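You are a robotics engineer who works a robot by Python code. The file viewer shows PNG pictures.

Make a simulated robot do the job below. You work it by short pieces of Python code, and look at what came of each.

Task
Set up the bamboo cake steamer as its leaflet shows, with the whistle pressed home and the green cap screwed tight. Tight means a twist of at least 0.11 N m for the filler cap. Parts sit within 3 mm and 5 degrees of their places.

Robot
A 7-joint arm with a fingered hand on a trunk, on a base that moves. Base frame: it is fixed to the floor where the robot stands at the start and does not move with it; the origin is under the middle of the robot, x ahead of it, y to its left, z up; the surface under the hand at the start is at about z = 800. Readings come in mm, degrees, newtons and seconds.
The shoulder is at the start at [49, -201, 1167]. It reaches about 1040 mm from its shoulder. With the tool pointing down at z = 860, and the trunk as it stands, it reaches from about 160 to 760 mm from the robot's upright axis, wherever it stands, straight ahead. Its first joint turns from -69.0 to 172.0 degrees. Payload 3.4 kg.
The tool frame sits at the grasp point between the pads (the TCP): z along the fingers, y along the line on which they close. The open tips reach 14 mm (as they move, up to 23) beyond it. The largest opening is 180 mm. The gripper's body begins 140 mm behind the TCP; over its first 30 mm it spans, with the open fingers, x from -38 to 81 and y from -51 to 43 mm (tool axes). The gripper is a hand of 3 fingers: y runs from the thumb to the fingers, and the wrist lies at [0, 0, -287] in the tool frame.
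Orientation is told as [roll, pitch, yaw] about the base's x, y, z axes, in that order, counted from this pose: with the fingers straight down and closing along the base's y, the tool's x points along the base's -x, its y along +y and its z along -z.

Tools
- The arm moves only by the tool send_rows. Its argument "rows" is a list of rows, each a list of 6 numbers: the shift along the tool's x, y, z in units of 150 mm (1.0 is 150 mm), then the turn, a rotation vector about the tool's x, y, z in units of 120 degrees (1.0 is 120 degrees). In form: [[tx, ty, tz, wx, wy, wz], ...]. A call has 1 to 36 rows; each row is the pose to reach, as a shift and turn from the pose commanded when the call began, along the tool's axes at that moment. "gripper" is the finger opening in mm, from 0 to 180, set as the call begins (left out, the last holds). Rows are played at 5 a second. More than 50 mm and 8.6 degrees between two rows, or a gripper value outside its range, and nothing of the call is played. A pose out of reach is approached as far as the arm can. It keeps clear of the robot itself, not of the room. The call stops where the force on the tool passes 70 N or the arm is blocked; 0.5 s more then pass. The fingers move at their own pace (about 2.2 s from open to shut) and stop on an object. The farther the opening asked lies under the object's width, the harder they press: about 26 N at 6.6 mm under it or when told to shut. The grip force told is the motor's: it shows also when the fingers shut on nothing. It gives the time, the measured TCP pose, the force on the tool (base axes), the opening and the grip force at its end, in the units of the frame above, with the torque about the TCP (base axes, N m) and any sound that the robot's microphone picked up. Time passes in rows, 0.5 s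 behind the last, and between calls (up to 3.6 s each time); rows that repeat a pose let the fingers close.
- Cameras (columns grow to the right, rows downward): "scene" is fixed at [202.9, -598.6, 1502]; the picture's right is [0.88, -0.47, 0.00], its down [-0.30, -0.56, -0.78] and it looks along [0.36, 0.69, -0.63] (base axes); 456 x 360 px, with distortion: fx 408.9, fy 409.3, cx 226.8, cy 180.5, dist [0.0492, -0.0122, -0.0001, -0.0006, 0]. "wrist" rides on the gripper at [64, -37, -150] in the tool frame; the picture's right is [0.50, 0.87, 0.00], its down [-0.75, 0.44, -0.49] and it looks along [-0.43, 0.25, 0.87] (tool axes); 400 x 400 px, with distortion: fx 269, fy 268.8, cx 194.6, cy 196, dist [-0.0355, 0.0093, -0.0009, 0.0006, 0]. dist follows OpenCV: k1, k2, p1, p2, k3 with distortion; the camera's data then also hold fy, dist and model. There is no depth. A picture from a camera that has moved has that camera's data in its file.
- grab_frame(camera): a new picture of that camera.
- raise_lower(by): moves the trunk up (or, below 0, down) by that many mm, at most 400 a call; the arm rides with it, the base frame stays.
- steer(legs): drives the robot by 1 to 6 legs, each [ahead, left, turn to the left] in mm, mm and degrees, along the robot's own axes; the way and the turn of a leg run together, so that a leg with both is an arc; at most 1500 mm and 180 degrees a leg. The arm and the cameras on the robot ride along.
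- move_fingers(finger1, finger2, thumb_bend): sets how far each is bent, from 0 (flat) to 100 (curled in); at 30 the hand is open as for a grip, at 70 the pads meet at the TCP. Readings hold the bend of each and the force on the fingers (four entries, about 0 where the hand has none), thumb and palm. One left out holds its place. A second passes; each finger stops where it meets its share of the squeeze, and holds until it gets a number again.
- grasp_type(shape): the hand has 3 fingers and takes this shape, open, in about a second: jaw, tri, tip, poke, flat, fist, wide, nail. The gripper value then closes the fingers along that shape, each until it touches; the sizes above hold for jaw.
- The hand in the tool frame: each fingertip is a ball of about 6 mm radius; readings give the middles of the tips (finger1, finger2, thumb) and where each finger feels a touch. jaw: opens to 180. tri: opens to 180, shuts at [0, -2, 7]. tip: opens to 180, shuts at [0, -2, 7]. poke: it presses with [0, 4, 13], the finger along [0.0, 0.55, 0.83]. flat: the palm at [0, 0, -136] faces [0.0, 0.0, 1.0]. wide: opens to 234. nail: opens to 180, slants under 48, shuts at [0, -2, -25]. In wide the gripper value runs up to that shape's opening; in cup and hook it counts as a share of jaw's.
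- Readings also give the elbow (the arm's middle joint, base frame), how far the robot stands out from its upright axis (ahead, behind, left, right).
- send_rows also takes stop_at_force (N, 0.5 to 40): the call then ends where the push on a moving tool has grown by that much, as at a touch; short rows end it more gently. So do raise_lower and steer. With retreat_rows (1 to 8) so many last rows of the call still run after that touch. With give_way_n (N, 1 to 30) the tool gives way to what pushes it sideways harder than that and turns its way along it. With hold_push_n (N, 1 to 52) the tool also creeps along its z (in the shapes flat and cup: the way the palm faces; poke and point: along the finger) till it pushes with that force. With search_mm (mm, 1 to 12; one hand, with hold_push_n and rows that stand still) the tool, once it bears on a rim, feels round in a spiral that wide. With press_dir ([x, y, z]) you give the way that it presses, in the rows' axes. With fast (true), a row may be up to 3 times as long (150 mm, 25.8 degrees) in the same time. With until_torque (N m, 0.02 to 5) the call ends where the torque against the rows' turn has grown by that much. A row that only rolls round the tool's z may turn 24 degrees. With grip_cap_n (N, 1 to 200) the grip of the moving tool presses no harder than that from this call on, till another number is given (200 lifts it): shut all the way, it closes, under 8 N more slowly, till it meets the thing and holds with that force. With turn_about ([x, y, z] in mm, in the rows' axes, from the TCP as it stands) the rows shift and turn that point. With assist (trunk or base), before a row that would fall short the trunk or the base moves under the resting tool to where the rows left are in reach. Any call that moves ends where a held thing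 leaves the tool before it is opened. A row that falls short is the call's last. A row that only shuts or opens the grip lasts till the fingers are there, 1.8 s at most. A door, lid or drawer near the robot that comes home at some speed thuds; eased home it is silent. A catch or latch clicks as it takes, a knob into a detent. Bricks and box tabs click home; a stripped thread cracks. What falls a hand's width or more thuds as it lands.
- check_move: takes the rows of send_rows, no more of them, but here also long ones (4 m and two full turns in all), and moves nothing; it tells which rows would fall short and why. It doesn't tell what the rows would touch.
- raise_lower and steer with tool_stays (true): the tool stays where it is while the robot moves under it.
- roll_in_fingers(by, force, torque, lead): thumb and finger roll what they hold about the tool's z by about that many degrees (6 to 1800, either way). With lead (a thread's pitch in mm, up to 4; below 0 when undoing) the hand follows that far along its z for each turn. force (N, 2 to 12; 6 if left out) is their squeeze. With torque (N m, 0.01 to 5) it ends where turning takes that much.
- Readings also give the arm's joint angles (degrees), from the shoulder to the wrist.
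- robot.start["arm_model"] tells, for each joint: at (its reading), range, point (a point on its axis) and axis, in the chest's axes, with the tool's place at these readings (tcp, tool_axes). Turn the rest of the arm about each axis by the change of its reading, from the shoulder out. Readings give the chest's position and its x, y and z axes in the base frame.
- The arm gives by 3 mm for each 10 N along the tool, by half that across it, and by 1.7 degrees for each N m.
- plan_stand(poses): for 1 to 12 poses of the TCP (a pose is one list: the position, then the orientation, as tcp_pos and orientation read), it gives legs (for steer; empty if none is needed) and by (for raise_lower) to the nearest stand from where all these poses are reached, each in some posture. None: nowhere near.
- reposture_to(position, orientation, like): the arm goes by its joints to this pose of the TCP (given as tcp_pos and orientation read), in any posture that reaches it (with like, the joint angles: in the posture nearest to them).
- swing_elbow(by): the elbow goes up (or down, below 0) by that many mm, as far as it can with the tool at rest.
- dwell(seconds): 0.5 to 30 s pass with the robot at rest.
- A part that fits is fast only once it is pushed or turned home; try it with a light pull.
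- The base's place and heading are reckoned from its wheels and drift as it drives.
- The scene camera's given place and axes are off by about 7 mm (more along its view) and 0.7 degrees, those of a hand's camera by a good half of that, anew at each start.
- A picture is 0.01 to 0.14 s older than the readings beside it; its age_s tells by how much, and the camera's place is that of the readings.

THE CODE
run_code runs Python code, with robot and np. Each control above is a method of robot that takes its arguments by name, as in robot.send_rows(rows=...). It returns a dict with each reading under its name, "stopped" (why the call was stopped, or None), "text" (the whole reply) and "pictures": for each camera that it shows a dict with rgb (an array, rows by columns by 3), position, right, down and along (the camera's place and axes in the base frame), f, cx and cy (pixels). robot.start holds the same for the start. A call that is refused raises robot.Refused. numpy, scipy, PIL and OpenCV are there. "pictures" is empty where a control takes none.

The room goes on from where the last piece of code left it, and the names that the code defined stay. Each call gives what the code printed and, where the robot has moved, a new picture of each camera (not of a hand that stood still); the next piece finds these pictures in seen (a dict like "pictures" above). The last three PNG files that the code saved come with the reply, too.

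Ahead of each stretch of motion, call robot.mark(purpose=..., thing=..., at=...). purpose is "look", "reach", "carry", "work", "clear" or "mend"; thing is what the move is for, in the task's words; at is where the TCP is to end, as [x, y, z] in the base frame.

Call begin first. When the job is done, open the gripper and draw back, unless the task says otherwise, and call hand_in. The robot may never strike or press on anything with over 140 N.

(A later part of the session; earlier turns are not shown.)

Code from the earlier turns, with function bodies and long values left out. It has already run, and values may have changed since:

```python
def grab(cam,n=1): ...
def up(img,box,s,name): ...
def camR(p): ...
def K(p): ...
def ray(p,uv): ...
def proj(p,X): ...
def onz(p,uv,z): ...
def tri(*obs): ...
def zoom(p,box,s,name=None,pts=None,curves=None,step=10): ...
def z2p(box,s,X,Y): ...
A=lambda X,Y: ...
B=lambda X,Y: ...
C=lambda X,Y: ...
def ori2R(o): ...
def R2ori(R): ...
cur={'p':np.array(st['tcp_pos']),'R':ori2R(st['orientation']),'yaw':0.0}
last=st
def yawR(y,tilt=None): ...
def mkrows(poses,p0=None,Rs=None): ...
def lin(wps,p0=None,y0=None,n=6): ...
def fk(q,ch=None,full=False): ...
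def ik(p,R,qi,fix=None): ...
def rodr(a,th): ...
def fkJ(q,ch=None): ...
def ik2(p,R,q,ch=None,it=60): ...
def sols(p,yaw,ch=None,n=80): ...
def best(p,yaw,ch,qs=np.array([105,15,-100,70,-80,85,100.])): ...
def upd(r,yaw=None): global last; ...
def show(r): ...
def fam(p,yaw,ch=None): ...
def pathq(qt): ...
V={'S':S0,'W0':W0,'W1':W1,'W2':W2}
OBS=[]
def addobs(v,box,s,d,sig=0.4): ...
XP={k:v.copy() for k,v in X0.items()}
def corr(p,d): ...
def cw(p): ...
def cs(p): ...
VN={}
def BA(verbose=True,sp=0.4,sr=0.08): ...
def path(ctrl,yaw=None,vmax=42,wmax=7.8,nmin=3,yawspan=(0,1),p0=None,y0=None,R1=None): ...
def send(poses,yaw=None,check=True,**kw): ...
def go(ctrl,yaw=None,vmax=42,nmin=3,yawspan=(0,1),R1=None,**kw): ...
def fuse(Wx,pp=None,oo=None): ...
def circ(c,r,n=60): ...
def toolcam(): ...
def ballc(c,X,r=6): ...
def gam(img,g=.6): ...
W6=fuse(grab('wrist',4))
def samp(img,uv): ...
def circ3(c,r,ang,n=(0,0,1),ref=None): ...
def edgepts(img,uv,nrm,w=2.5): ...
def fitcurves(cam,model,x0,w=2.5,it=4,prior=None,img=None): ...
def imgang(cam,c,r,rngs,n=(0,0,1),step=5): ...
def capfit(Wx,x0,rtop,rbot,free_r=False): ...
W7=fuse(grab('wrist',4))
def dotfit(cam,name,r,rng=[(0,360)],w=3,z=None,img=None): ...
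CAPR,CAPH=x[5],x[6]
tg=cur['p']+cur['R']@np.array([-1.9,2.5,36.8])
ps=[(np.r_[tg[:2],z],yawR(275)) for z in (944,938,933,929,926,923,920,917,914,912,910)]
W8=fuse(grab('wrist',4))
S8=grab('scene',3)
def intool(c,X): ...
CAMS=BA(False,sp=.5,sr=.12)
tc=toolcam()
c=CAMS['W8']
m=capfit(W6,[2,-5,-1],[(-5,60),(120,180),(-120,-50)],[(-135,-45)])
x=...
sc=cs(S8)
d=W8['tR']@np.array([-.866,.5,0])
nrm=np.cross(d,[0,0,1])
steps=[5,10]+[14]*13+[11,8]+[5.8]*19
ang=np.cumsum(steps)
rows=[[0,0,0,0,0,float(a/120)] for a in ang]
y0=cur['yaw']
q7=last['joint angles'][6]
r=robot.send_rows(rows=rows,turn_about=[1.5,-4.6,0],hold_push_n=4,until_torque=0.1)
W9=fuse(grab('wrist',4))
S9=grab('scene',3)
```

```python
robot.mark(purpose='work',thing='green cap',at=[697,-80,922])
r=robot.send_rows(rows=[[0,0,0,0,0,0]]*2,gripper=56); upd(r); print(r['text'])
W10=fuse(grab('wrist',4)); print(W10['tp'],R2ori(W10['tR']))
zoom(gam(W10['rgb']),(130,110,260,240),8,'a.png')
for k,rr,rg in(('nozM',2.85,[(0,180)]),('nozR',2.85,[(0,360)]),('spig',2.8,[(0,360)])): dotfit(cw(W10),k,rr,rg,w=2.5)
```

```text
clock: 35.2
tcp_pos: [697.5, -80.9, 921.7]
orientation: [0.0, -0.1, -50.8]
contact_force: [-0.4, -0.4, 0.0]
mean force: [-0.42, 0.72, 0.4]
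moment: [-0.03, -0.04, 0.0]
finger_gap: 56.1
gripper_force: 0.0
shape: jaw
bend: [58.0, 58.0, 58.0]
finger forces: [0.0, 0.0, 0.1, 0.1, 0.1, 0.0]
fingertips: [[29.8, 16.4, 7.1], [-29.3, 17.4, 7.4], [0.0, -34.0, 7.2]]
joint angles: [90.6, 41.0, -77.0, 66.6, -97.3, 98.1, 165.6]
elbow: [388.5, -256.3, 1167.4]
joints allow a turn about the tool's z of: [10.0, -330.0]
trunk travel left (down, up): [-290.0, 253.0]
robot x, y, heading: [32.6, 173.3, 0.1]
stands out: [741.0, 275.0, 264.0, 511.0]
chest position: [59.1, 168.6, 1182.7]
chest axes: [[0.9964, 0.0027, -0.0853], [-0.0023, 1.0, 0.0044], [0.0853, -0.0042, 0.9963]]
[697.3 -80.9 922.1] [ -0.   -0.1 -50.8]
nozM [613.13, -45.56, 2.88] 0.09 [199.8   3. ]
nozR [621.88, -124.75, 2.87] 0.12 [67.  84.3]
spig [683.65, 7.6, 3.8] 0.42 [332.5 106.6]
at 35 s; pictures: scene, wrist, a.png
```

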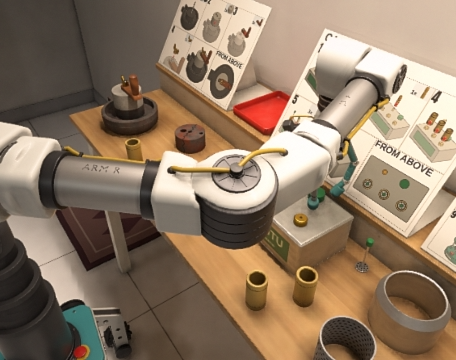

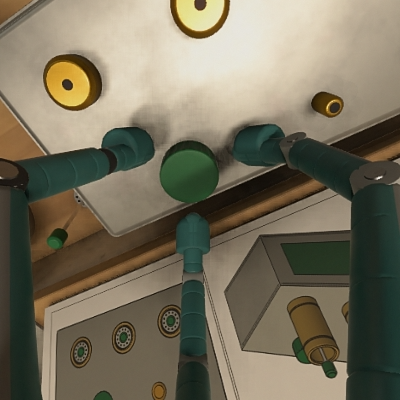

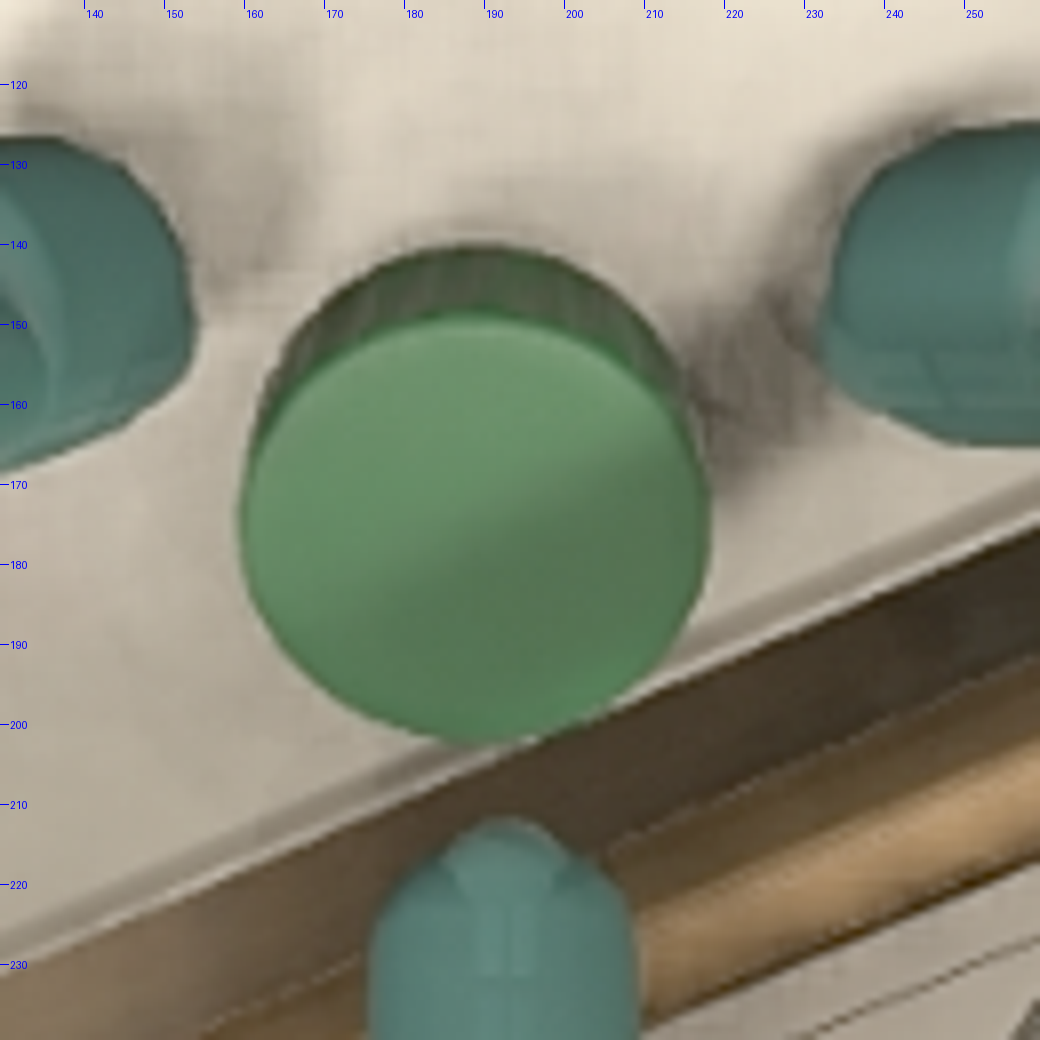

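```python
tc=toolcam()
m=capfit(W6,[1,-4,1],[(0,360)],[(-150,-30)])
x,e,E=fitcurves(tc,m,[1,-4,1,0,0,CAPR,CAPH],img=gam(W10['rgb']),prior=lambda x:[(x[5]-CAPR)/.02,(x[6]-CAPH)/.5]); print(x.round(3).tolist(),e, W10['tp']+W10['tR']@x[:3])
off=np.array([x[0],x[1]-0.5,1.5])
steps=[4,8]+[18]+[23]*11+[14,6]; ang=np.cumsum(steps); print(ang[-1])
rows=[[*(off*min(1,(i+1)/2)/150),0,0,float(-a/120)] for i,a in enumerate(ang)]
rows=[[float(v) for v in w] for w in rows]
print(robot.check_move(rows=rows)['text'])
y0=cur['yaw']
r=robot.send_rows(rows=rows); upd(r,y0+ang[-1]); show(r)
W11=fuse(grab('wrist',3))
m=capfit(W6,[0,0,0],[(0,360)],[(-150,-30)])
x,e,E=fitcurves(tc,m,[0,0,0,0,0,CAPR,CAPH],img=gam(W11['rgb']),prior=lambda x:[(x[5]-CAPR)/.02,(x[6]-CAPH)/.5]); print(x.round(3).tolist(),e, W11['tp']+W11['tR']@x[:3])
zoom(gam(W11['rgb']),(130,110,260,240),8,'a.png')
```

```text
[2.669, -4.09, -0.956, 0.015, 0.001, 17.475, 16.709] 0.3789750362124471 [692.4 -81.4 923. ]
303
every row is in reach
fingertips at the last pose, as now bent (base frame): [[718.0, -59.0, 912.0], [700.0, -115.0, 912.0], [661.0, -72.0, 912.0]]
{'stopped': None, 'clock': 39.0, 'tcp_pos': [692.3, -82.0, 919.2], 'orientation': [-0.1, 0.0, -108.1], 'contact_force': [0.1, 0.2, -0.8], 'moment': [0.0, 0.01, 0.01], 'finger_gap': 56.1, 'gripper_force': 0.3, 'fingertips': [[29.8, 16.4, 7.1], [-29.3, 17.4, 7.4], [0.0, -34.0, 7.2]], 'joint angles': [93.8, 42.0, -83.0, 67.6, -93.4, 95.6, -136.3]}
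[0.899, 0.237, -3.991, 0.031, -0.022, 17.475, 15.676] 0.2950109537117386 [693.  -81.1 922.9]
at 39 s; pictures: scene, wrist, a.png
```

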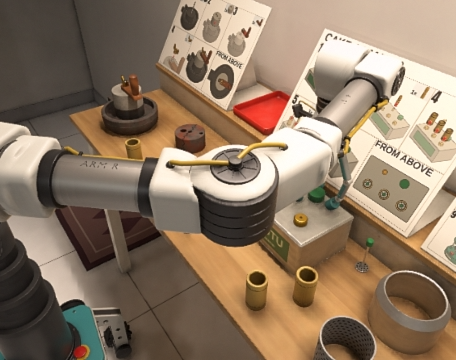

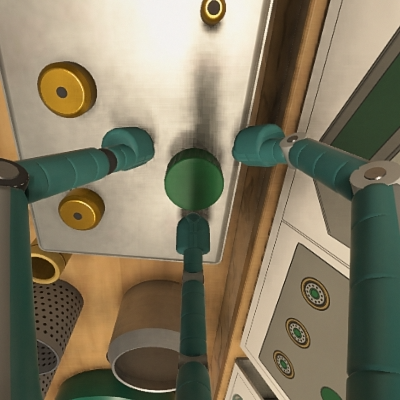

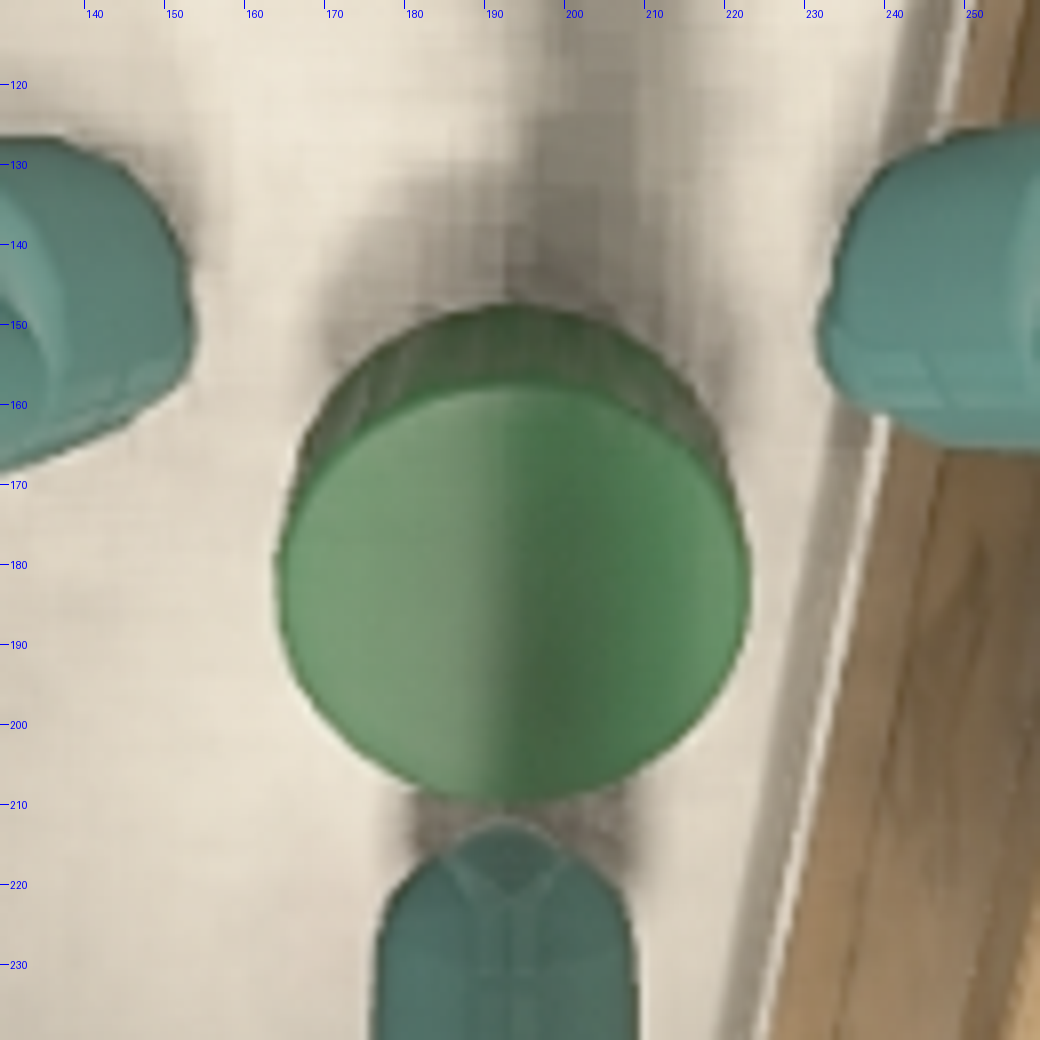

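```python
robot.mark(purpose='work',thing='green cap',at=[692,-82,917])
r=robot.send_rows(rows=[[0,0,0,0,0,0]]*2,gripper=24,grip_cap_n=11); upd(r); show(r); print(r['touch'],r['finger forces'])
if r['gripper_force']>7:
    steps=[4]+[8]*35; ang=np.cumsum(steps)
    rows=[[0,0,0,0,0,float(a/120)] for a in ang]
    y0=cur['yaw']; q7=last['joint angles'][6]
    r=robot.send_rows(rows=rows,hold_push_n=3,until_torque=0.12); upd(r,y0-(r['joint angles'][6]-q7)); print(r['text'],cur['yaw'],'turned',y0-cur['yaw'])
W12=fuse(grab('wrist',4)); print(W12['tp'],R2ori(W12['tR']))
zoom(gam(W12['rgb']),(130,110,260,240),8,'a.png')
```

```text
{'stopped': None, 'clock': 40.0, 'tcp_pos': [692.4, -82.4, 918.3], 'orientation': [-0.2, -0.1, -108.1], 'contact_force': [-0.7, -1.1, 0.2], 'moment': [-0.01, -0.04, -0.02], 'finger_gap': 33.5, 'gripper_force': 7.4, 'fingertips': [[19.2, 11.1, 6.6], [-18.5, 10.6, 7.1], [-0.2, -20.6, 6.3]], 'joint angles': [93.8, 42.0, -83.0, 67.6, -93.4, 95.6, -136.3]}
[[15.3, 8.7, 6.8], [-16.1, 8.9, 6.3], [1.2, -17.3, 6.7]] [6.0, 6.2, 0.0, 0.0, 6.6, 0.0]
clock: 47.9
tcp_pos: [693.5, -82.1, 915.0]
orientation: [0.1, 0.3, -32.3]
contact_force: [1.4, -2.7, 2.4]
moment: [-0.03, -0.01, 0.01]
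finger_gap: 33.5
gripper_force: 10.9
shape: jaw
bend: [63.0, 63.0, 63.0]
finger forces: [9.2, 9.7, 0.0, 0.0, 10.4, 0.0]
fingertips: [[18.7, 10.4, 7.2], [-19.0, 9.3, 5.8], [-0.2, -20.6, 6.3]]
touch: [[15.7, 8.1, 7.1], [-15.3, 9.2, 6.9], [0.9, -18.1, 5.7]]
joint angles: [88.9, 41.3, -74.4, 67.4, -98.8, 99.0, 147.0]
elbow: [385.3, -257.7, 1155.9]
joints allow a turn about the tool's z of: [20.0, -310.0]
trunk travel left (down, up): [-290.0, 253.0]
robot x, y, heading: [32.5, 173.3, 0.1]
stands out: [738.0, 275.0, 264.0, 514.0]
chest position: [61.5, 169.0, 1180.2]
chest axes: [[0.9962, 0.0028, -0.0874], [-0.0023, 1.0, 0.0051], [0.0874, -0.0049, 0.9962]] -32.3 turned 284.2
[693.6 -82.5 914.4] [  0.    0.3 -32.2]
at 48 s; pictures: scene, wrist, a.png
```

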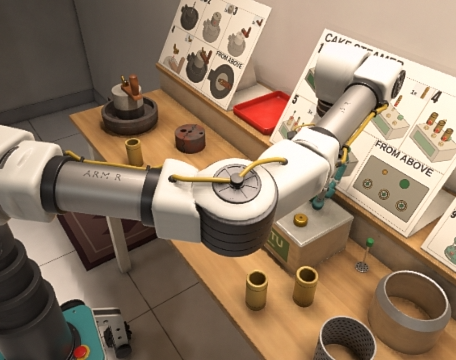

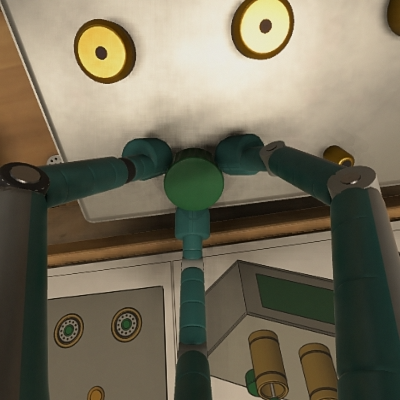

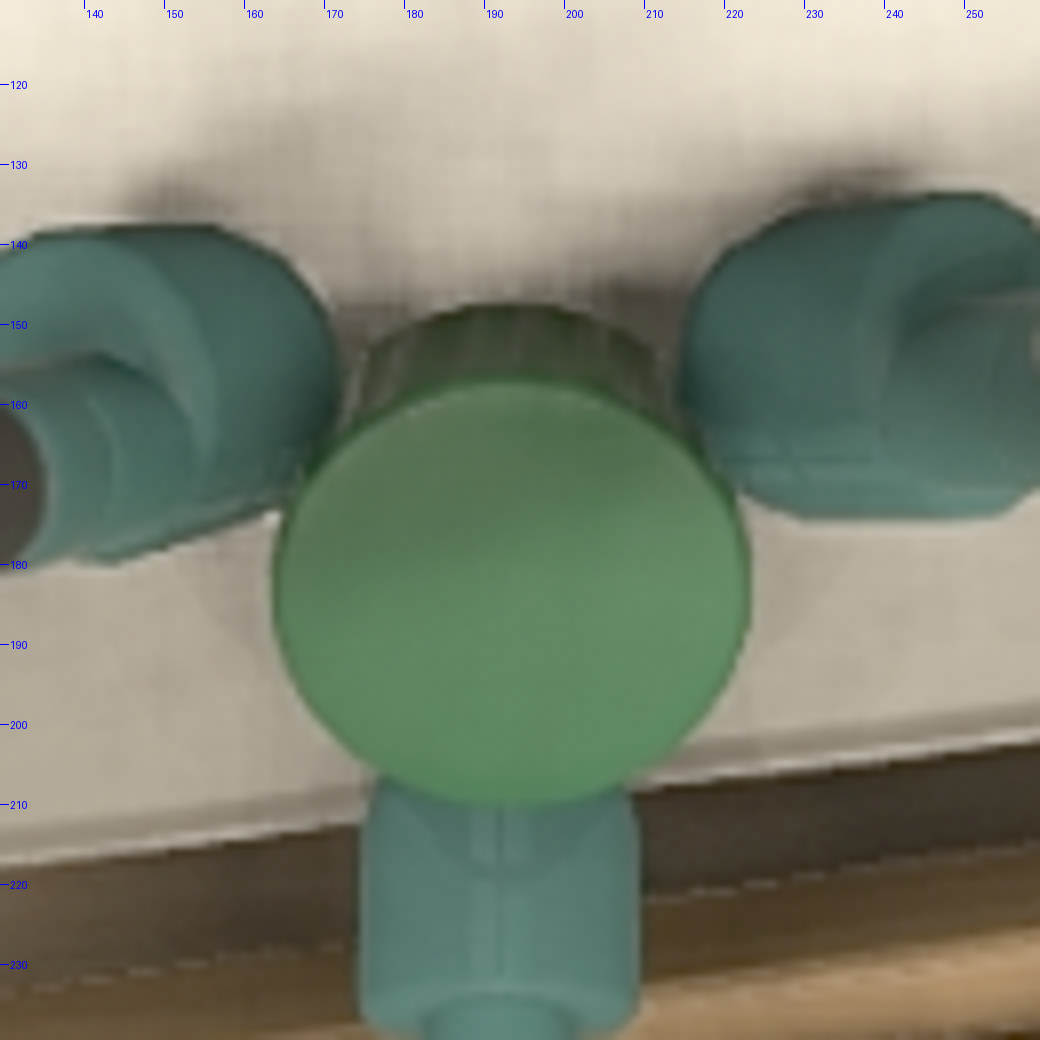

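```python
robot.mark(purpose='work',thing='green cap',at=[693,-82,916])
steps=[0,0,6,18]+[23]*9+[14,5]; ang=np.cumsum(steps); print(ang[-1])
rows=[[0,0,float(-3*min(1,max(0,i-1))/150),0,0,float(-a/120)] for i,a in enumerate(ang)]
y0=cur['yaw']
r=robot.send_rows(rows=rows,gripper=52); upd(r,y0+ang[-1]); show(r)
W13=fuse(grab('wrist',3))
m=capfit(W6,[0,0,0],[(0,360)],[(-150,-30)])
x,e,E=fitcurves(tc,m,[0,0,0,0,0,CAPR,16.5],img=gam(W13['rgb']),prior=lambda x:[(x[5]-CAPR)/.02,(x[6]-16.5)/.5,x[3]/.005,x[4]/.005]); print(x.round(3).tolist(),e, W13['tp']+W13['tR']@x[:3])
if np.hypot(x[0],x[1])<2.5:
    r=robot.send_rows(rows=[[float((x[0]-.5)/150),float((x[1]-.3)/150),0,0,0,0]]*2,gripper=24,grip_cap_n=11); upd(r); show(r); print(r.get('touch'),r['finger forces'])
    steps=[3]+[7]*35; ang=np.cumsum(steps)
    rows=[[0,0,0,0,0,float(a/120)] for a in ang]
    y0=cur['yaw']; q7=last['joint angles'][6]
    r=robot.send_rows(rows=rows,hold_push_n=3,until_torque=0.12); upd(r,y0-(r['joint angles'][6]-q7)); print(r['text'],cur['yaw'],'turned',y0-cur['yaw'])
W14=fuse(grab('wrist',4)); print(W14['tp'],R2ori(W14['tR']))
zoom(gam(W14['rgb']),(130,110,260,240),8,'a.png')
```

```text
250
{'stopped': None, 'clock': 52.5, 'tcp_pos': [694.3, -81.5, 918.5], 'orientation': [0.1, -0.2, -142.1], 'contact_force': [-1.2, -0.7, 0.6], 'moment': [0.04, 0.01, 0.06], 'finger_gap': 53.7, 'gripper_force': 0.1, 'fingertips': [[27.7, 15.6, 6.5], [-27.4, 15.4, 7.1], [-0.9, -32.1, 6.6]], 'joint angles': [91.4, 41.6, -79.9, 67.2, -95.7, 96.6, -102.7]}
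[1.435, -0.437, -3.057, 0.021, -0.007, 17.474, 16.297] 0.3070625940254032 [694.7 -80.9 920.6]
{'stopped': None, 'clock': 53.4, 'tcp_pos': [693.0, -81.7, 916.0], 'orientation': [0.1, -0.3, -142.2], 'contact_force': [0.3, -1.0, 0.2], 'moment': [0.02, 0.04, 0.0], 'finger_gap': 36.2, 'gripper_force': 7.7, 'fingertips': [[18.5, 10.9, 5.9], [-18.4, 11.3, 7.4], [0.2, -21.3, 5.6]], 'joint angles': [91.4, 41.5, -79.9, 67.2, -95.7, 96.7, -102.5]}
[[15.4, 8.7, 6.3], [-15.8, 9.1, 7.1], [-1.3, -17.6, 6.1]] [5.2, 5.7, 0.0, 0.1, 3.5, 0.1]
clock: 57.4
tcp_pos: [692.8, -81.8, 915.6]
orientation: [0.0, 0.1, 111.9]
contact_force: [2.5, -1.9, 1.4]
moment: [-0.02, 0.0, 0.11]
finger_gap: 35.8
gripper_force: 10.7
shape: jaw
bend: [63.0, 64.0, 62.0]
finger forces: [10.2, 9.7, 0.1, 0.0, 8.7, 0.1]
fingertips: [[20.2, 10.1, 6.0], [-17.3, 11.7, 5.2], [-0.6, -21.3, 6.5]]
touch: [[15.8, 8.5, 5.1], [-14.9, 8.9, 6.6], [-0.2, -16.7, 5.0]]
joint angles: [89.5, 41.4, -76.5, 67.5, -97.9, 97.8, 3.3]
elbow: [383.4, -258.1, 1163.8]
joints allow a turn about the tool's z of: [170.0, -170.0]
trunk travel left (down, up): [-291.0, 251.0]
robot x, y, heading: [32.5, 173.3, 0.1]
stands out: [743.0, 275.0, 264.0, 514.0]
chest position: [60.1, 167.7, 1183.6]
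chest axes: [[0.9965, 0.0028, -0.084], [-0.0024, 1.0, 0.0051], [0.0841, -0.0049, 0.9964]]
stopped in row 17: the torque grew by the amount asked; the commanded pose is now the measured one 111.9 turned 105.9
[693.1 -82.  915.2] [  0.    0.1 111.9]
at 57 s; pictures: scene, wrist, a.png
```

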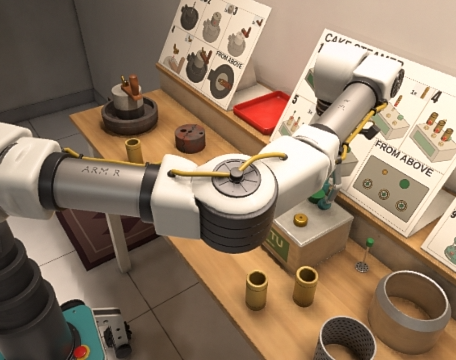

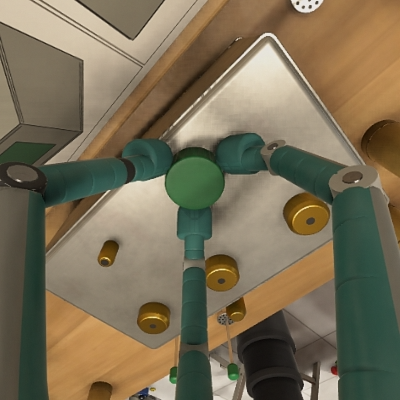

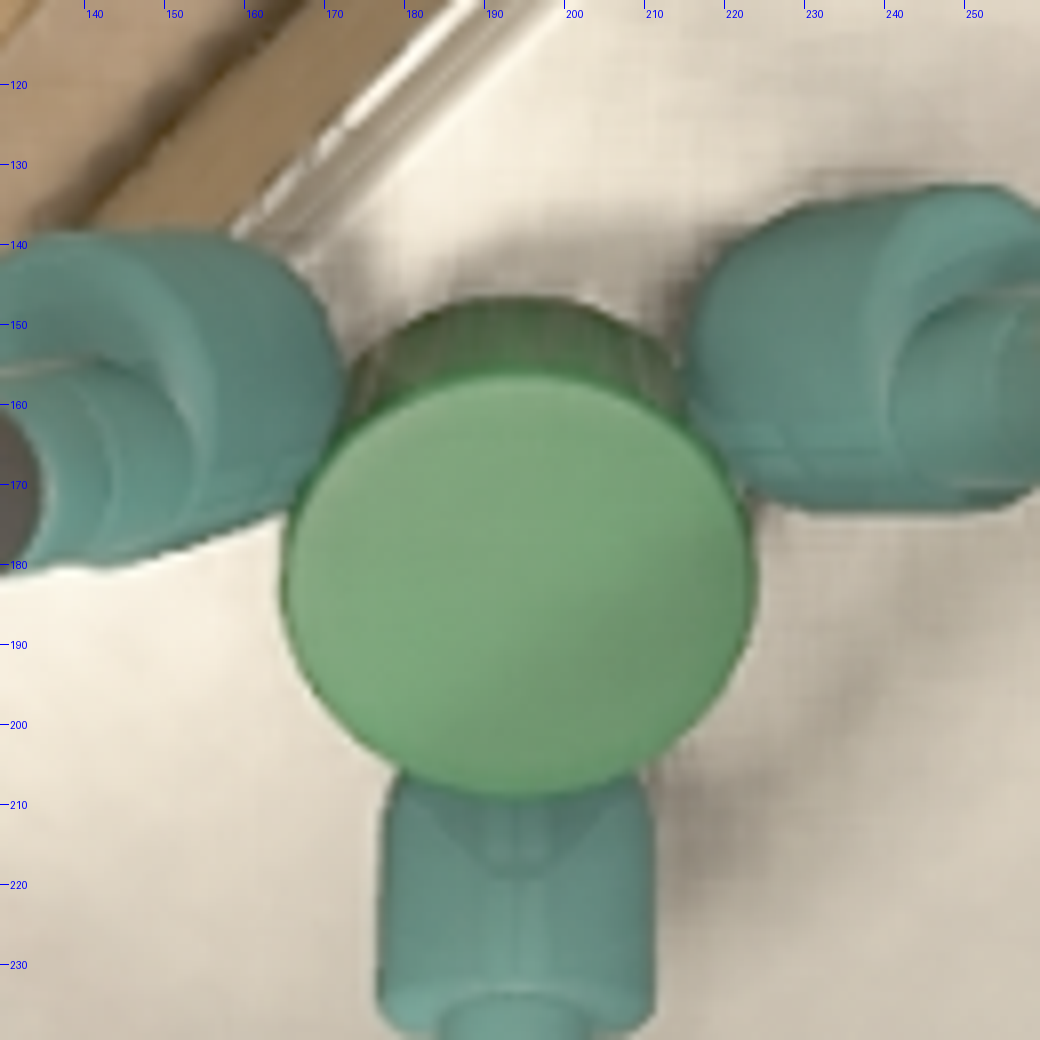

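```python
robot.mark(purpose='work',thing='green cap',at=[693,-82,915])
rows=[[0,0,0,0,0,float(a/120)] for a in np.arange(1,13)*2.0]
y0=cur['yaw']
r=robot.send_rows(rows=rows,until_torque=0.07); upd(r); print(r['text'],'turned',y0-cur['yaw'])
W15=fuse(grab('wrist',4)); print(W15['tp'],R2ori(W15['tR']))
zoom(gam(W15['rgb']),(130,110,260,240),8,'a.png')
```

```text
clock: 58.6
tcp_pos: [692.9, -82.1, 915.8]
orientation: [0.2, 0.0, 108.9]
contact_force: [2.1, -2.2, 0.1]
moment: [-0.05, 0.02, 0.12]
finger_gap: 36.3
gripper_force: 11.1
shape: jaw
bend: [63.0, 63.0, 62.0]
finger forces: [9.8, 9.6, 0.0, 0.0, 8.4, 0.0]
fingertips: [[19.2, 10.9, 6.5], [-17.3, 11.7, 5.2], [-0.6, -21.3, 6.5]]
touch: [[15.9, 9.2, 5.7], [-15.6, 9.1, 6.7], [0.1, -16.6, 6.1]]
joint angles: [89.5, 41.3, -76.4, 67.3, -97.9, 98.0, 6.2]
elbow: [383.4, -258.1, 1163.8]
joints allow a turn about the tool's z of: [170.0, -170.0]
trunk travel left (down, up): [-291.0, 251.0]
robot x, y, heading: [32.5, 173.3, 0.1]
stands out: [740.0, 275.0, 264.0, 513.0]
chest position: [60.3, 167.7, 1183.6]
chest axes: [[0.9964, 0.0028, -0.0843], [-0.0024, 1.0, 0.0052], [0.0843, -0.005, 0.9964]]
stopped in row 4: the torque grew by the amount asked; the commanded pose is now the measured one turned 3.0
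[693.2 -82.1 915.9] [  0.2  -0.1 109. ]
at 59 s; pictures: scene, wrist, a.png
```

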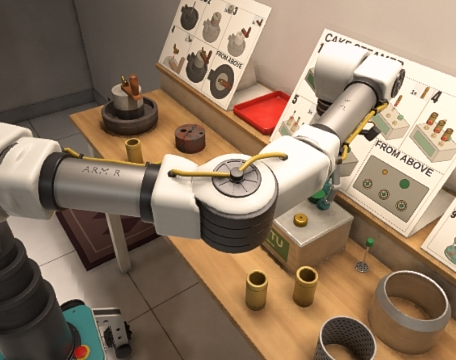

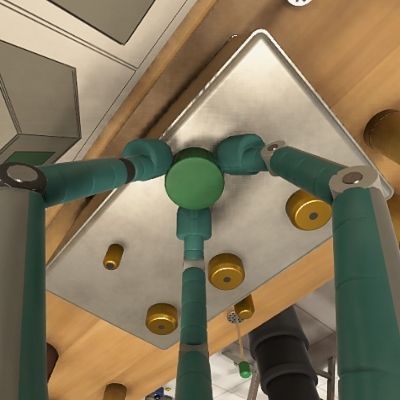

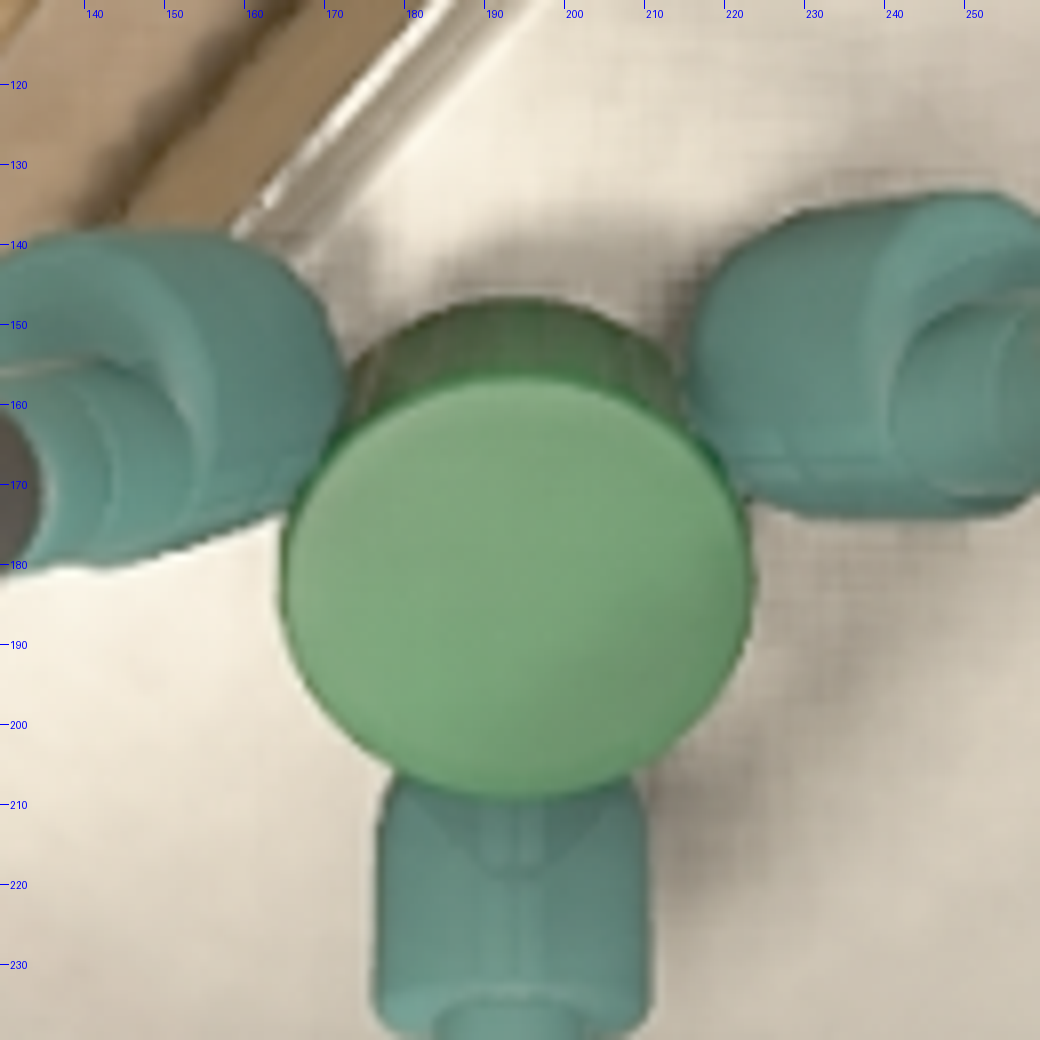

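```python
r=robot.dwell(seconds=0.5); upd(r); print(r['text'])
```

```text
clock: 59.2
tcp_pos: [693.2, -82.2, 915.7]
orientation: [0.2, 0.0, 109.0]
contact_force: [2.4, -2.5, 0.5]
mean force: [2.76, -2.18, -0.14]
moment: [-0.03, -0.02, 0.16]
finger_gap: 36.4
gripper_force: 10.8
shape: jaw
bend: [63.0, 63.0, 62.0]
finger forces: [10.5, 9.9, 0.0, 0.0, 7.7, 0.0]
fingertips: [[19.2, 10.9, 6.5], [-18.2, 11.1, 6.2], [0.7, -21.0, 5.1]]
touch: [[15.0, 10.5, 5.8], [-14.2, 9.2, 5.7], [0.4, -17.2, 5.4]]
joint angles: [89.5, 41.3, -76.4, 67.2, -97.9, 97.9, 6.1]
elbow: [385.1, -256.7, 1162.6]
trunk travel left (down, up): [-291.0, 251.0]
robot x, y, heading: [32.6, 173.3, 0.1]
stands out: [741.0, 275.0, 264.0, 513.0]
chest position: [60.3, 167.6, 1183.6]
chest axes: [[0.9965, 0.0028, -0.0841], [-0.0023, 1.0, 0.0052], [0.0841, -0.005, 0.9964]]
at 59 s; pictures: scene, wrist
```

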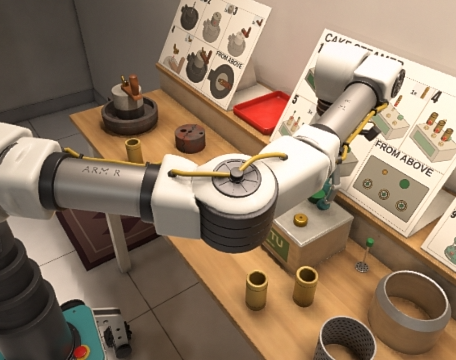

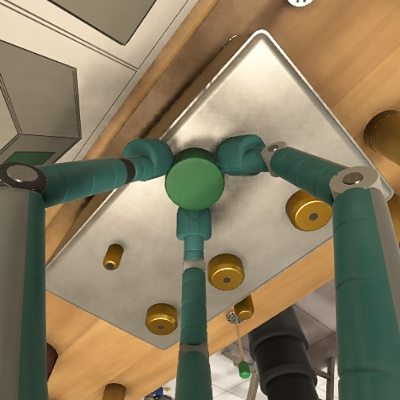

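```python
rows=[[0,0,0,0,0,float(a/120)] for a in np.arange(1,6)*1.6]
y0=cur['yaw']
r=robot.send_rows(rows=rows,until_torque=0.08); upd(r); print(r['text'],'turned',y0-cur['yaw'])
W16=fuse(grab('wrist',4))
V['W16']=W16
for k,rr,rg in(('nozM',2.85,[(0,360)]),('nozR',2.85,[(0,360)]),('nozL',2.85,[(0,360)])): OBS.append(('W16',k,dotfit(cw(W16),k,rr,rg,w=2.5)[0],.3))
zoom(W16,(60,170,360,360),4,'a.png',pts=proj(cw(W16),[XP[k] for k in('nozM','nozR','nozL','spig','whis')]))
```

```text
clock: 60.6
tcp_pos: [693.3, -82.2, 915.8]
orientation: [0.2, -0.1, 101.1]
contact_force: [1.8, -2.8, 0.0]
moment: [-0.01, 0.04, 0.23]
finger_gap: 36.0
gripper_force: 10.5
shape: jaw
bend: [63.0, 63.0, 62.0]
finger forces: [11.3, 9.9, 0.1, 0.0, 7.0, 0.1]
fingertips: [[19.2, 10.9, 6.5], [-17.8, 11.9, 4.9], [0.7, -21.0, 5.1]]
touch: [[15.8, 9.8, 5.5], [-14.8, 10.3, 6.2], [0.6, -17.2, 5.5]]
joint angles: [89.3, 41.2, -76.1, 67.1, -98.1, 98.1, 13.8]
elbow: [385.0, -256.1, 1161.6]
joints allow a turn about the tool's z of: [160.0, -180.0]
trunk travel left (down, up): [-291.0, 251.0]
robot x, y, heading: [32.5, 173.3, 0.1]
stands out: [738.0, 275.0, 264.0, 513.0]
chest position: [60.3, 167.5, 1183.6]
chest axes: [[0.9964, 0.0028, -0.0842], [-0.0023, 1.0, 0.0053], [0.0842, -0.0051, 0.9964]] turned 7.900000000000006
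nozM [611.36, -46.03, 2.88] 0.13 [241.6 275.7]
nozR [620.33, -125.59, 2.68] 0.32 [320.8 202.3]
nozL [603.52, 35.36, 1.03] 0.41 [181.3 329. ]
at 61 s; pictures: scene, wrist, a.png
```

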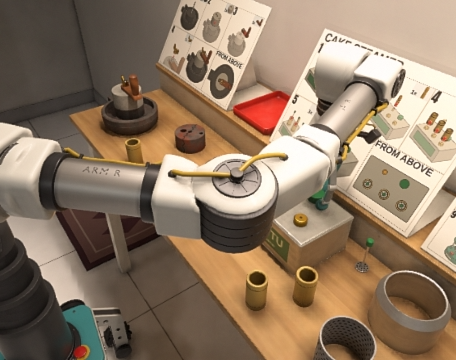

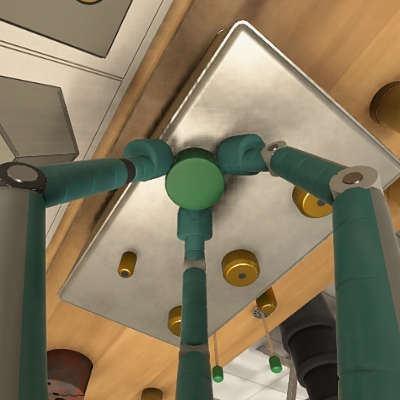

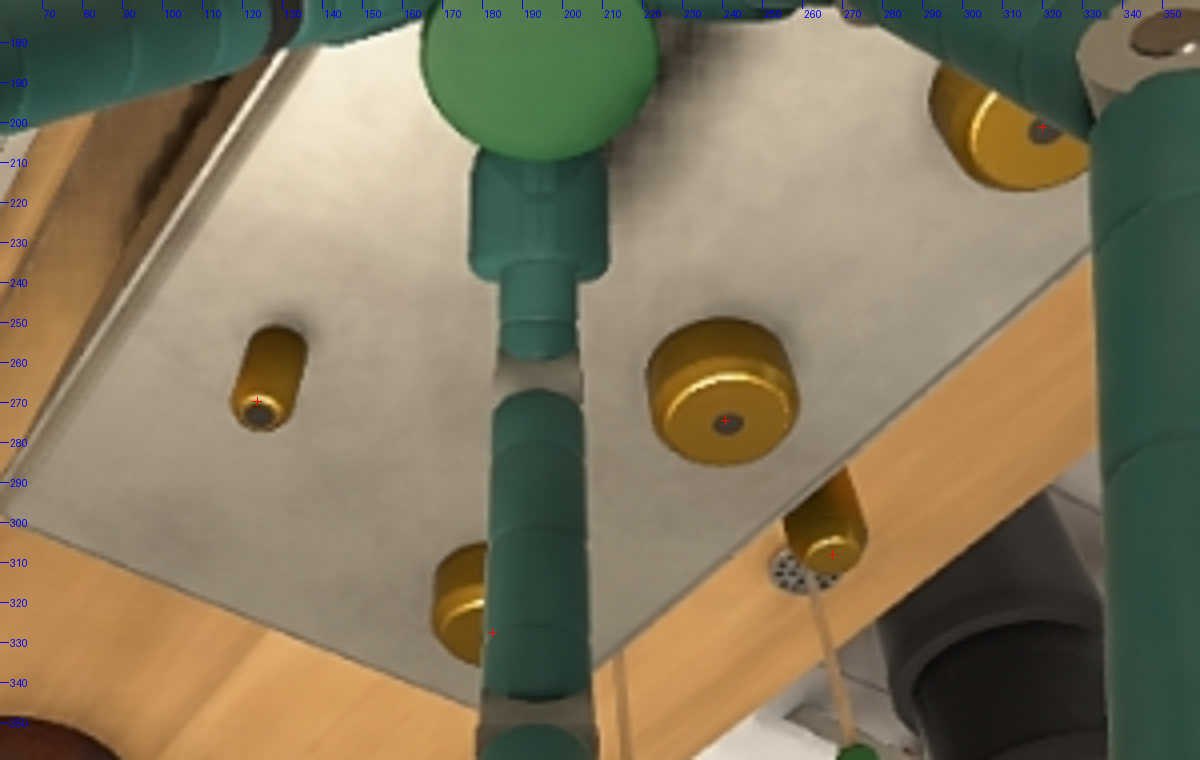

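```python
OBS[:]=[o for o in OBS if not(o[0]=='W16' and o[1]=='nozL')]
addobs('W16',(60,170),4,{'spig':(259,414),'whis':(833,553)},.4)
CAMS=BA(False,sp=.5,sr=.12); print({k:XP[k].round(1).tolist() for k in('whis','spig','nozM')})
cur['p']=W16['tp'].copy(); cur['R']=W16['tR'].copy()
robot.mark(purpose='clear',thing='green cap',at=[693,-82,916])
r=robot.send_rows(rows=[[0,0,0,0,0,0]],gripper=48); upd(r); show(r)
cur['p']=(W16['tp']+cur['p'])/2
X=XP['whis']
robot.mark(purpose='reach',thing='whistle',at=[round(X[0]),round(X[1]),925])
r=go([(693,-82,985),(X[0],X[1],990),(X[0],X[1],925)],yaw=36,yawspan=(.1,1),gripper=42)
W17=fuse(grab('wrist',4)); print(W17['tp'],R2ori(W17['tR']))
zoom(W17,(0,0,400,400),3,'a.png',pts=proj(cw(W17),np.array(list(XP.values()))),step=20)
zoom(gam(W17['rgb']),(150,90,240,200),9,'b.png')
```

```text
cost 17.3 n 123 {'mount': [-0.34, -2.14, 4.63, 0.07, -0.59, 0.12], 'scene': [-0.44, -0.54, 8.05, -0.14, 0.28, 0.49], 'drift': [0.77, 1.54, 0.1]} sd [0.52, 0.7, 0.91, 0.11, 0.11, 0.11]
{'whis': [529.9, -12.0, 880.9], 'spig': [682.8, 6.8, 915.7], 'nozM': [612.4, -46.4, 912.9]}
{'stopped': None, 'clock': 62.0, 'tcp_pos': [693.3, -82.7, 916.2], 'orientation': [0.3, 0.1, 100.8], 'contact_force': [-0.1, -1.2, 0.4], 'moment': [-0.01, -0.01, -0.01], 'finger_gap': 48.5, 'gripper_force': 0.1, 'fingertips': [[26.4, 14.3, 5.9], [-26.4, 14.9, 7.1], [-0.3, -30.3, 7.1]], 'joint angles': [89.3, 41.2, -76.1, 67.1, -98.0, 98.1, 14.2]}
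12 rows
{'stopped': None, 'clock': 65.2, 'tcp_pos': [531.3, -11.7, 923.7], 'orientation': [0.0, -0.2, 36.0], 'contact_force': [0.1, -0.9, -0.3], 'moment': [0.0, 0.0, -0.04], 'finger_gap': 42.2, 'gripper_force': 0.0, 'fingertips': [[24.1, 13.9, 7.3], [-24.0, 13.1, 7.3], [-0.6, -27.0, 6.7]], 'joint angles': [88.8, 51.3, -77.5, 104.5, -92.0, 98.5, 106.7]}
[531.  -11.3 923.3] [-0.  -0.2 36. ]
at 65 s; pictures: scene, wrist, a.png, b.png
```

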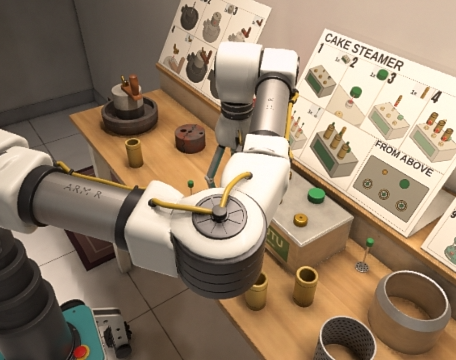

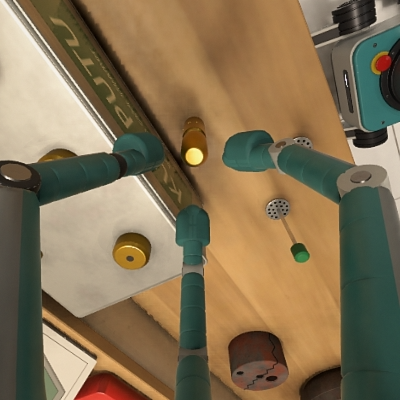

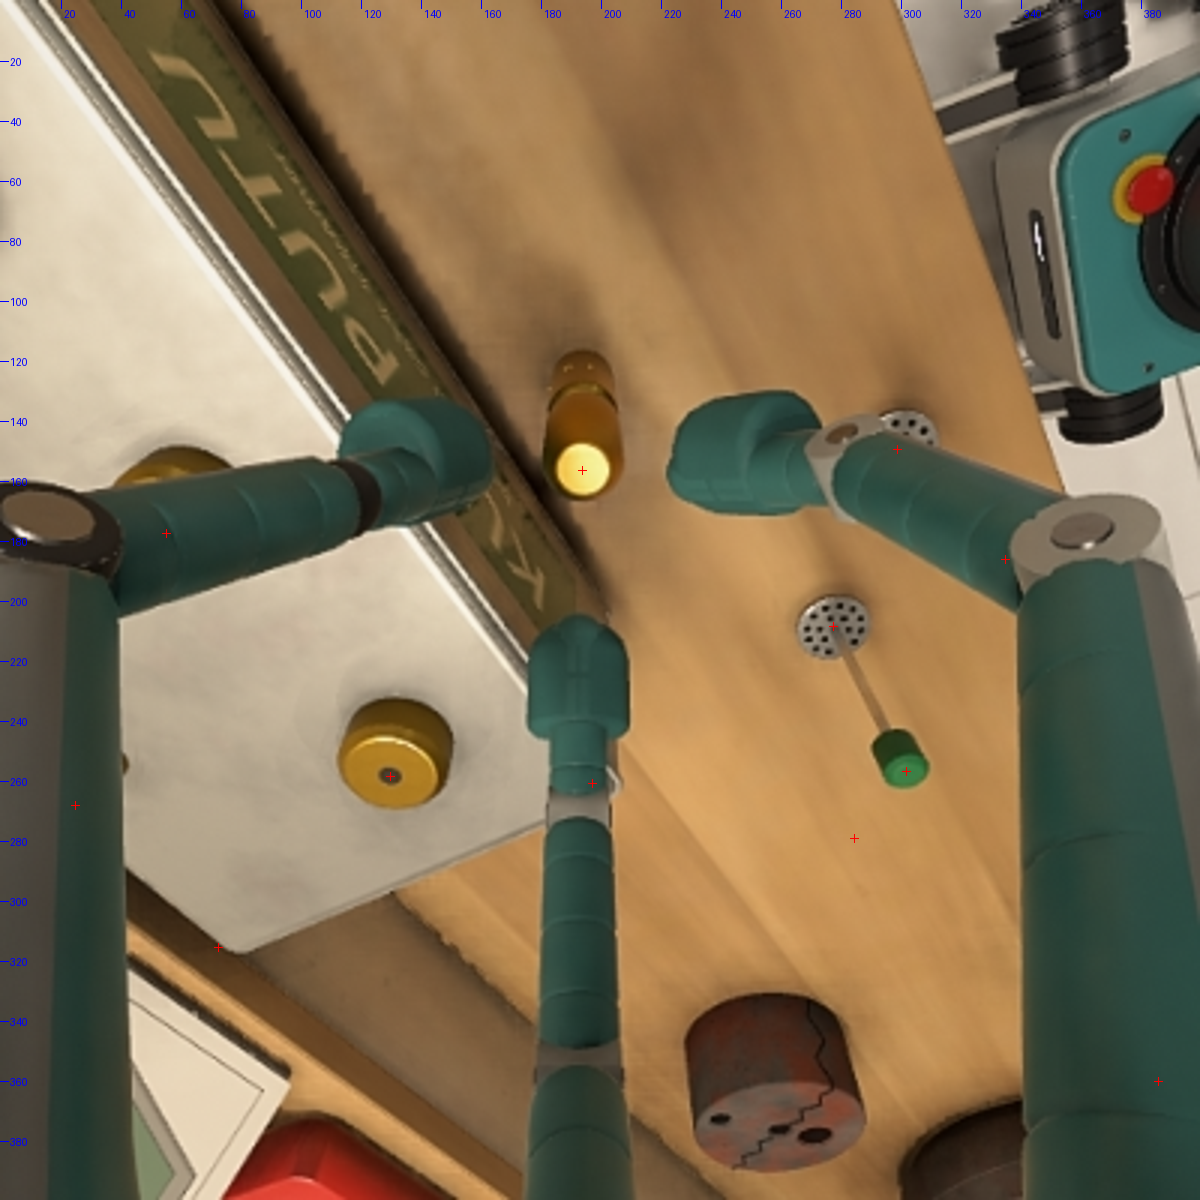

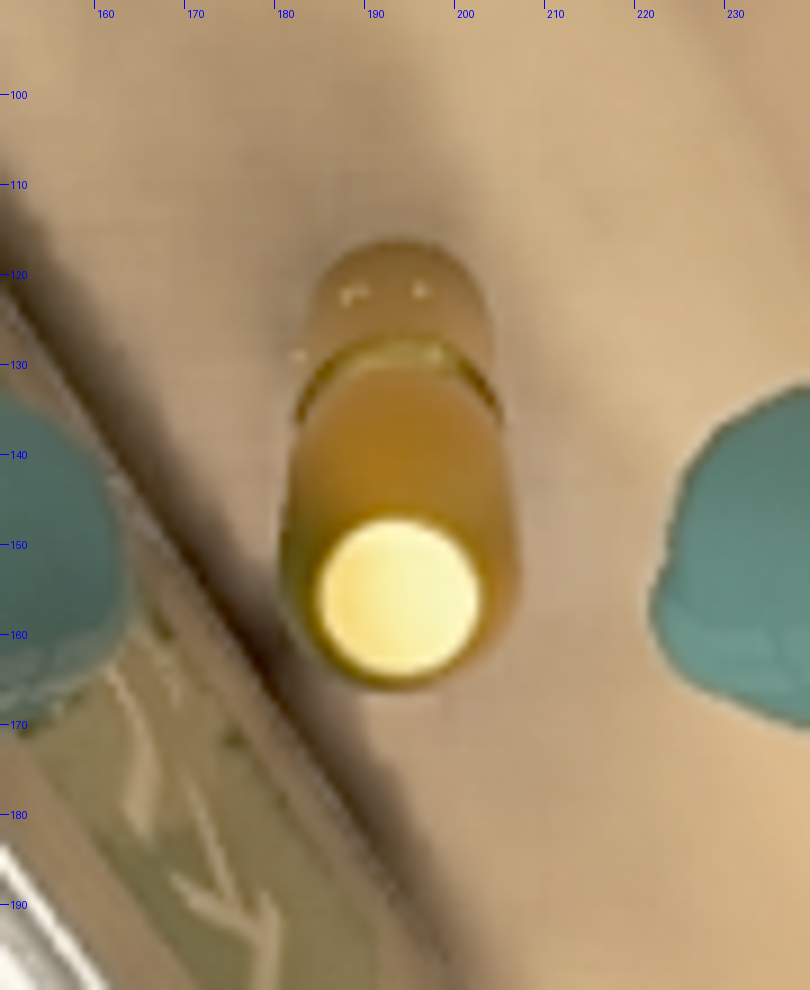

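```python
V['W17']=W17
for k,rr in(('whis',6.8),('nozL',2.85)): OBS.append(('W17',k,dotfit(cw(W17),k,rr,w=2.5)[0],.25))
addobs('W17',(0,0),3,{'d3':(833,627),'k3':(905,770)},.5)
CAMS=BA(False,sp=.5,sr=.12); c=CAMS['W17']
a=onz(c,z2p((0,0),3,45,5),896); b=onz(c,z2p((0,0),3,520,650),896); X=XP['whis']; d=(b-a)/np.linalg.norm(b-a)
print(a,b,'box edge distance',np.cross(d,X-a)[2],'edge dir',np.degrees(np.arctan2(d[1],d[0])))
w=intool(c,X); print(w)
if abs(np.cross(d,X-a)[2])>40:
    cur['p']=W17['tp'].copy(); cur['R']=W17['tR'].copy(); tg=cur['p']+cur['R']@(w-[0,0.4,0]); tg[2]=870
    robot.mark(purpose='reach',thing='whistle',at=tg.round().tolist())
    r=go([tg],yaw=36,vmax=18,gripper=36)
    W18=fuse(grab('wrist',3)); print(W18['tp'])
    dotfit(cw(W18),'whis',6.8,w=3); print(intool(cw(W18),np.r_[dotfit(cw(W18),'whis',6.8,w=3)[1][:2],X[2]]))
    zoom(gam(W18['rgb']),(130,100,260,240),8,'a.png')
```

```text
whis [529.83, -12.14, 6.54] 0.16 [193.8 156.1]
nozL [603.54, 32.7, 2.83] 0.08 [129.6 258.1]
cost 17.7 n 131 {'mount': [-0.38, -2.12, 4.54, 0.07, -0.6, 0.12], 'scene': [-0.47, -0.45, 7.96, -0.14, 0.28, 0.49], 'drift': [0.81, 1.59, 0.09]} sd [0.48, 0.66, 0.87, 0.1, 0.11, 0.11]
[ 579.4 -136.1  896. ] [562.1  21.2 896. ] box edge distance 35.70335791504362 edge dir 96.28396050066641
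[ 1.5 -0.  42.6]
at 65 s; pictures: none, as the robot has not moved
```

```python
cur['p']=W17['tp'].copy(); cur['R']=W17['tR'].copy(); tg=cur['p']+cur['R']@(w-[0,0.3,0]); tg[2]=874; print(tg)
robot.mark(purpose='reach',thing='whistle',at=tg.round().tolist())
ps=[(np.r_[tg[:2],z],yawR(36.3)) for z in np.linspace(cur['p'][2],874,6)[1:]]
r=send(ps,36,gripper=33,stop_at_force=3); show(r); print(r['finger forces'])
W18=fuse(grab('wrist',3)); print(W18['tp'])
print(intool(cw(W18),np.r_[dotfit(cw(W18),'whis',6.6,w=3)[1][:2],X[2]]))
zoom(gam(W18['rgb']),(130,100,260,240),8,'a.png')
```

```text
[530.1 -12.3 874. ]
{'stopped': None, 'clock': 67.9, 'tcp_pos': [529.7, -11.4, 874.7], 'orientation': [0.0, -0.2, 36.0], 'contact_force': [0.1, 0.2, -0.1], 'moment': [0.0, -0.03, 0.0], 'finger_gap': 32.3, 'gripper_force': 0.1, 'fingertips': [[19.5, 10.5, 6.7], [-19.6, 10.9, 7.3], [0.2, -23.2, 7.7]], 'joint angles': [85.3, 51.9, -80.3, 104.9, -95.4, 93.6, 106.4]}
[0.0, 0.0, 0.0, 0.1, 0.0, 0.0]
[529.7 -12.3 874.2]
whis [530.12, -12.51, 6.6] 0.25 [192.1 188.9]
[-0.2 -0.4 -6.7]
at 68 s; pictures: scene, wrist, a.png
```

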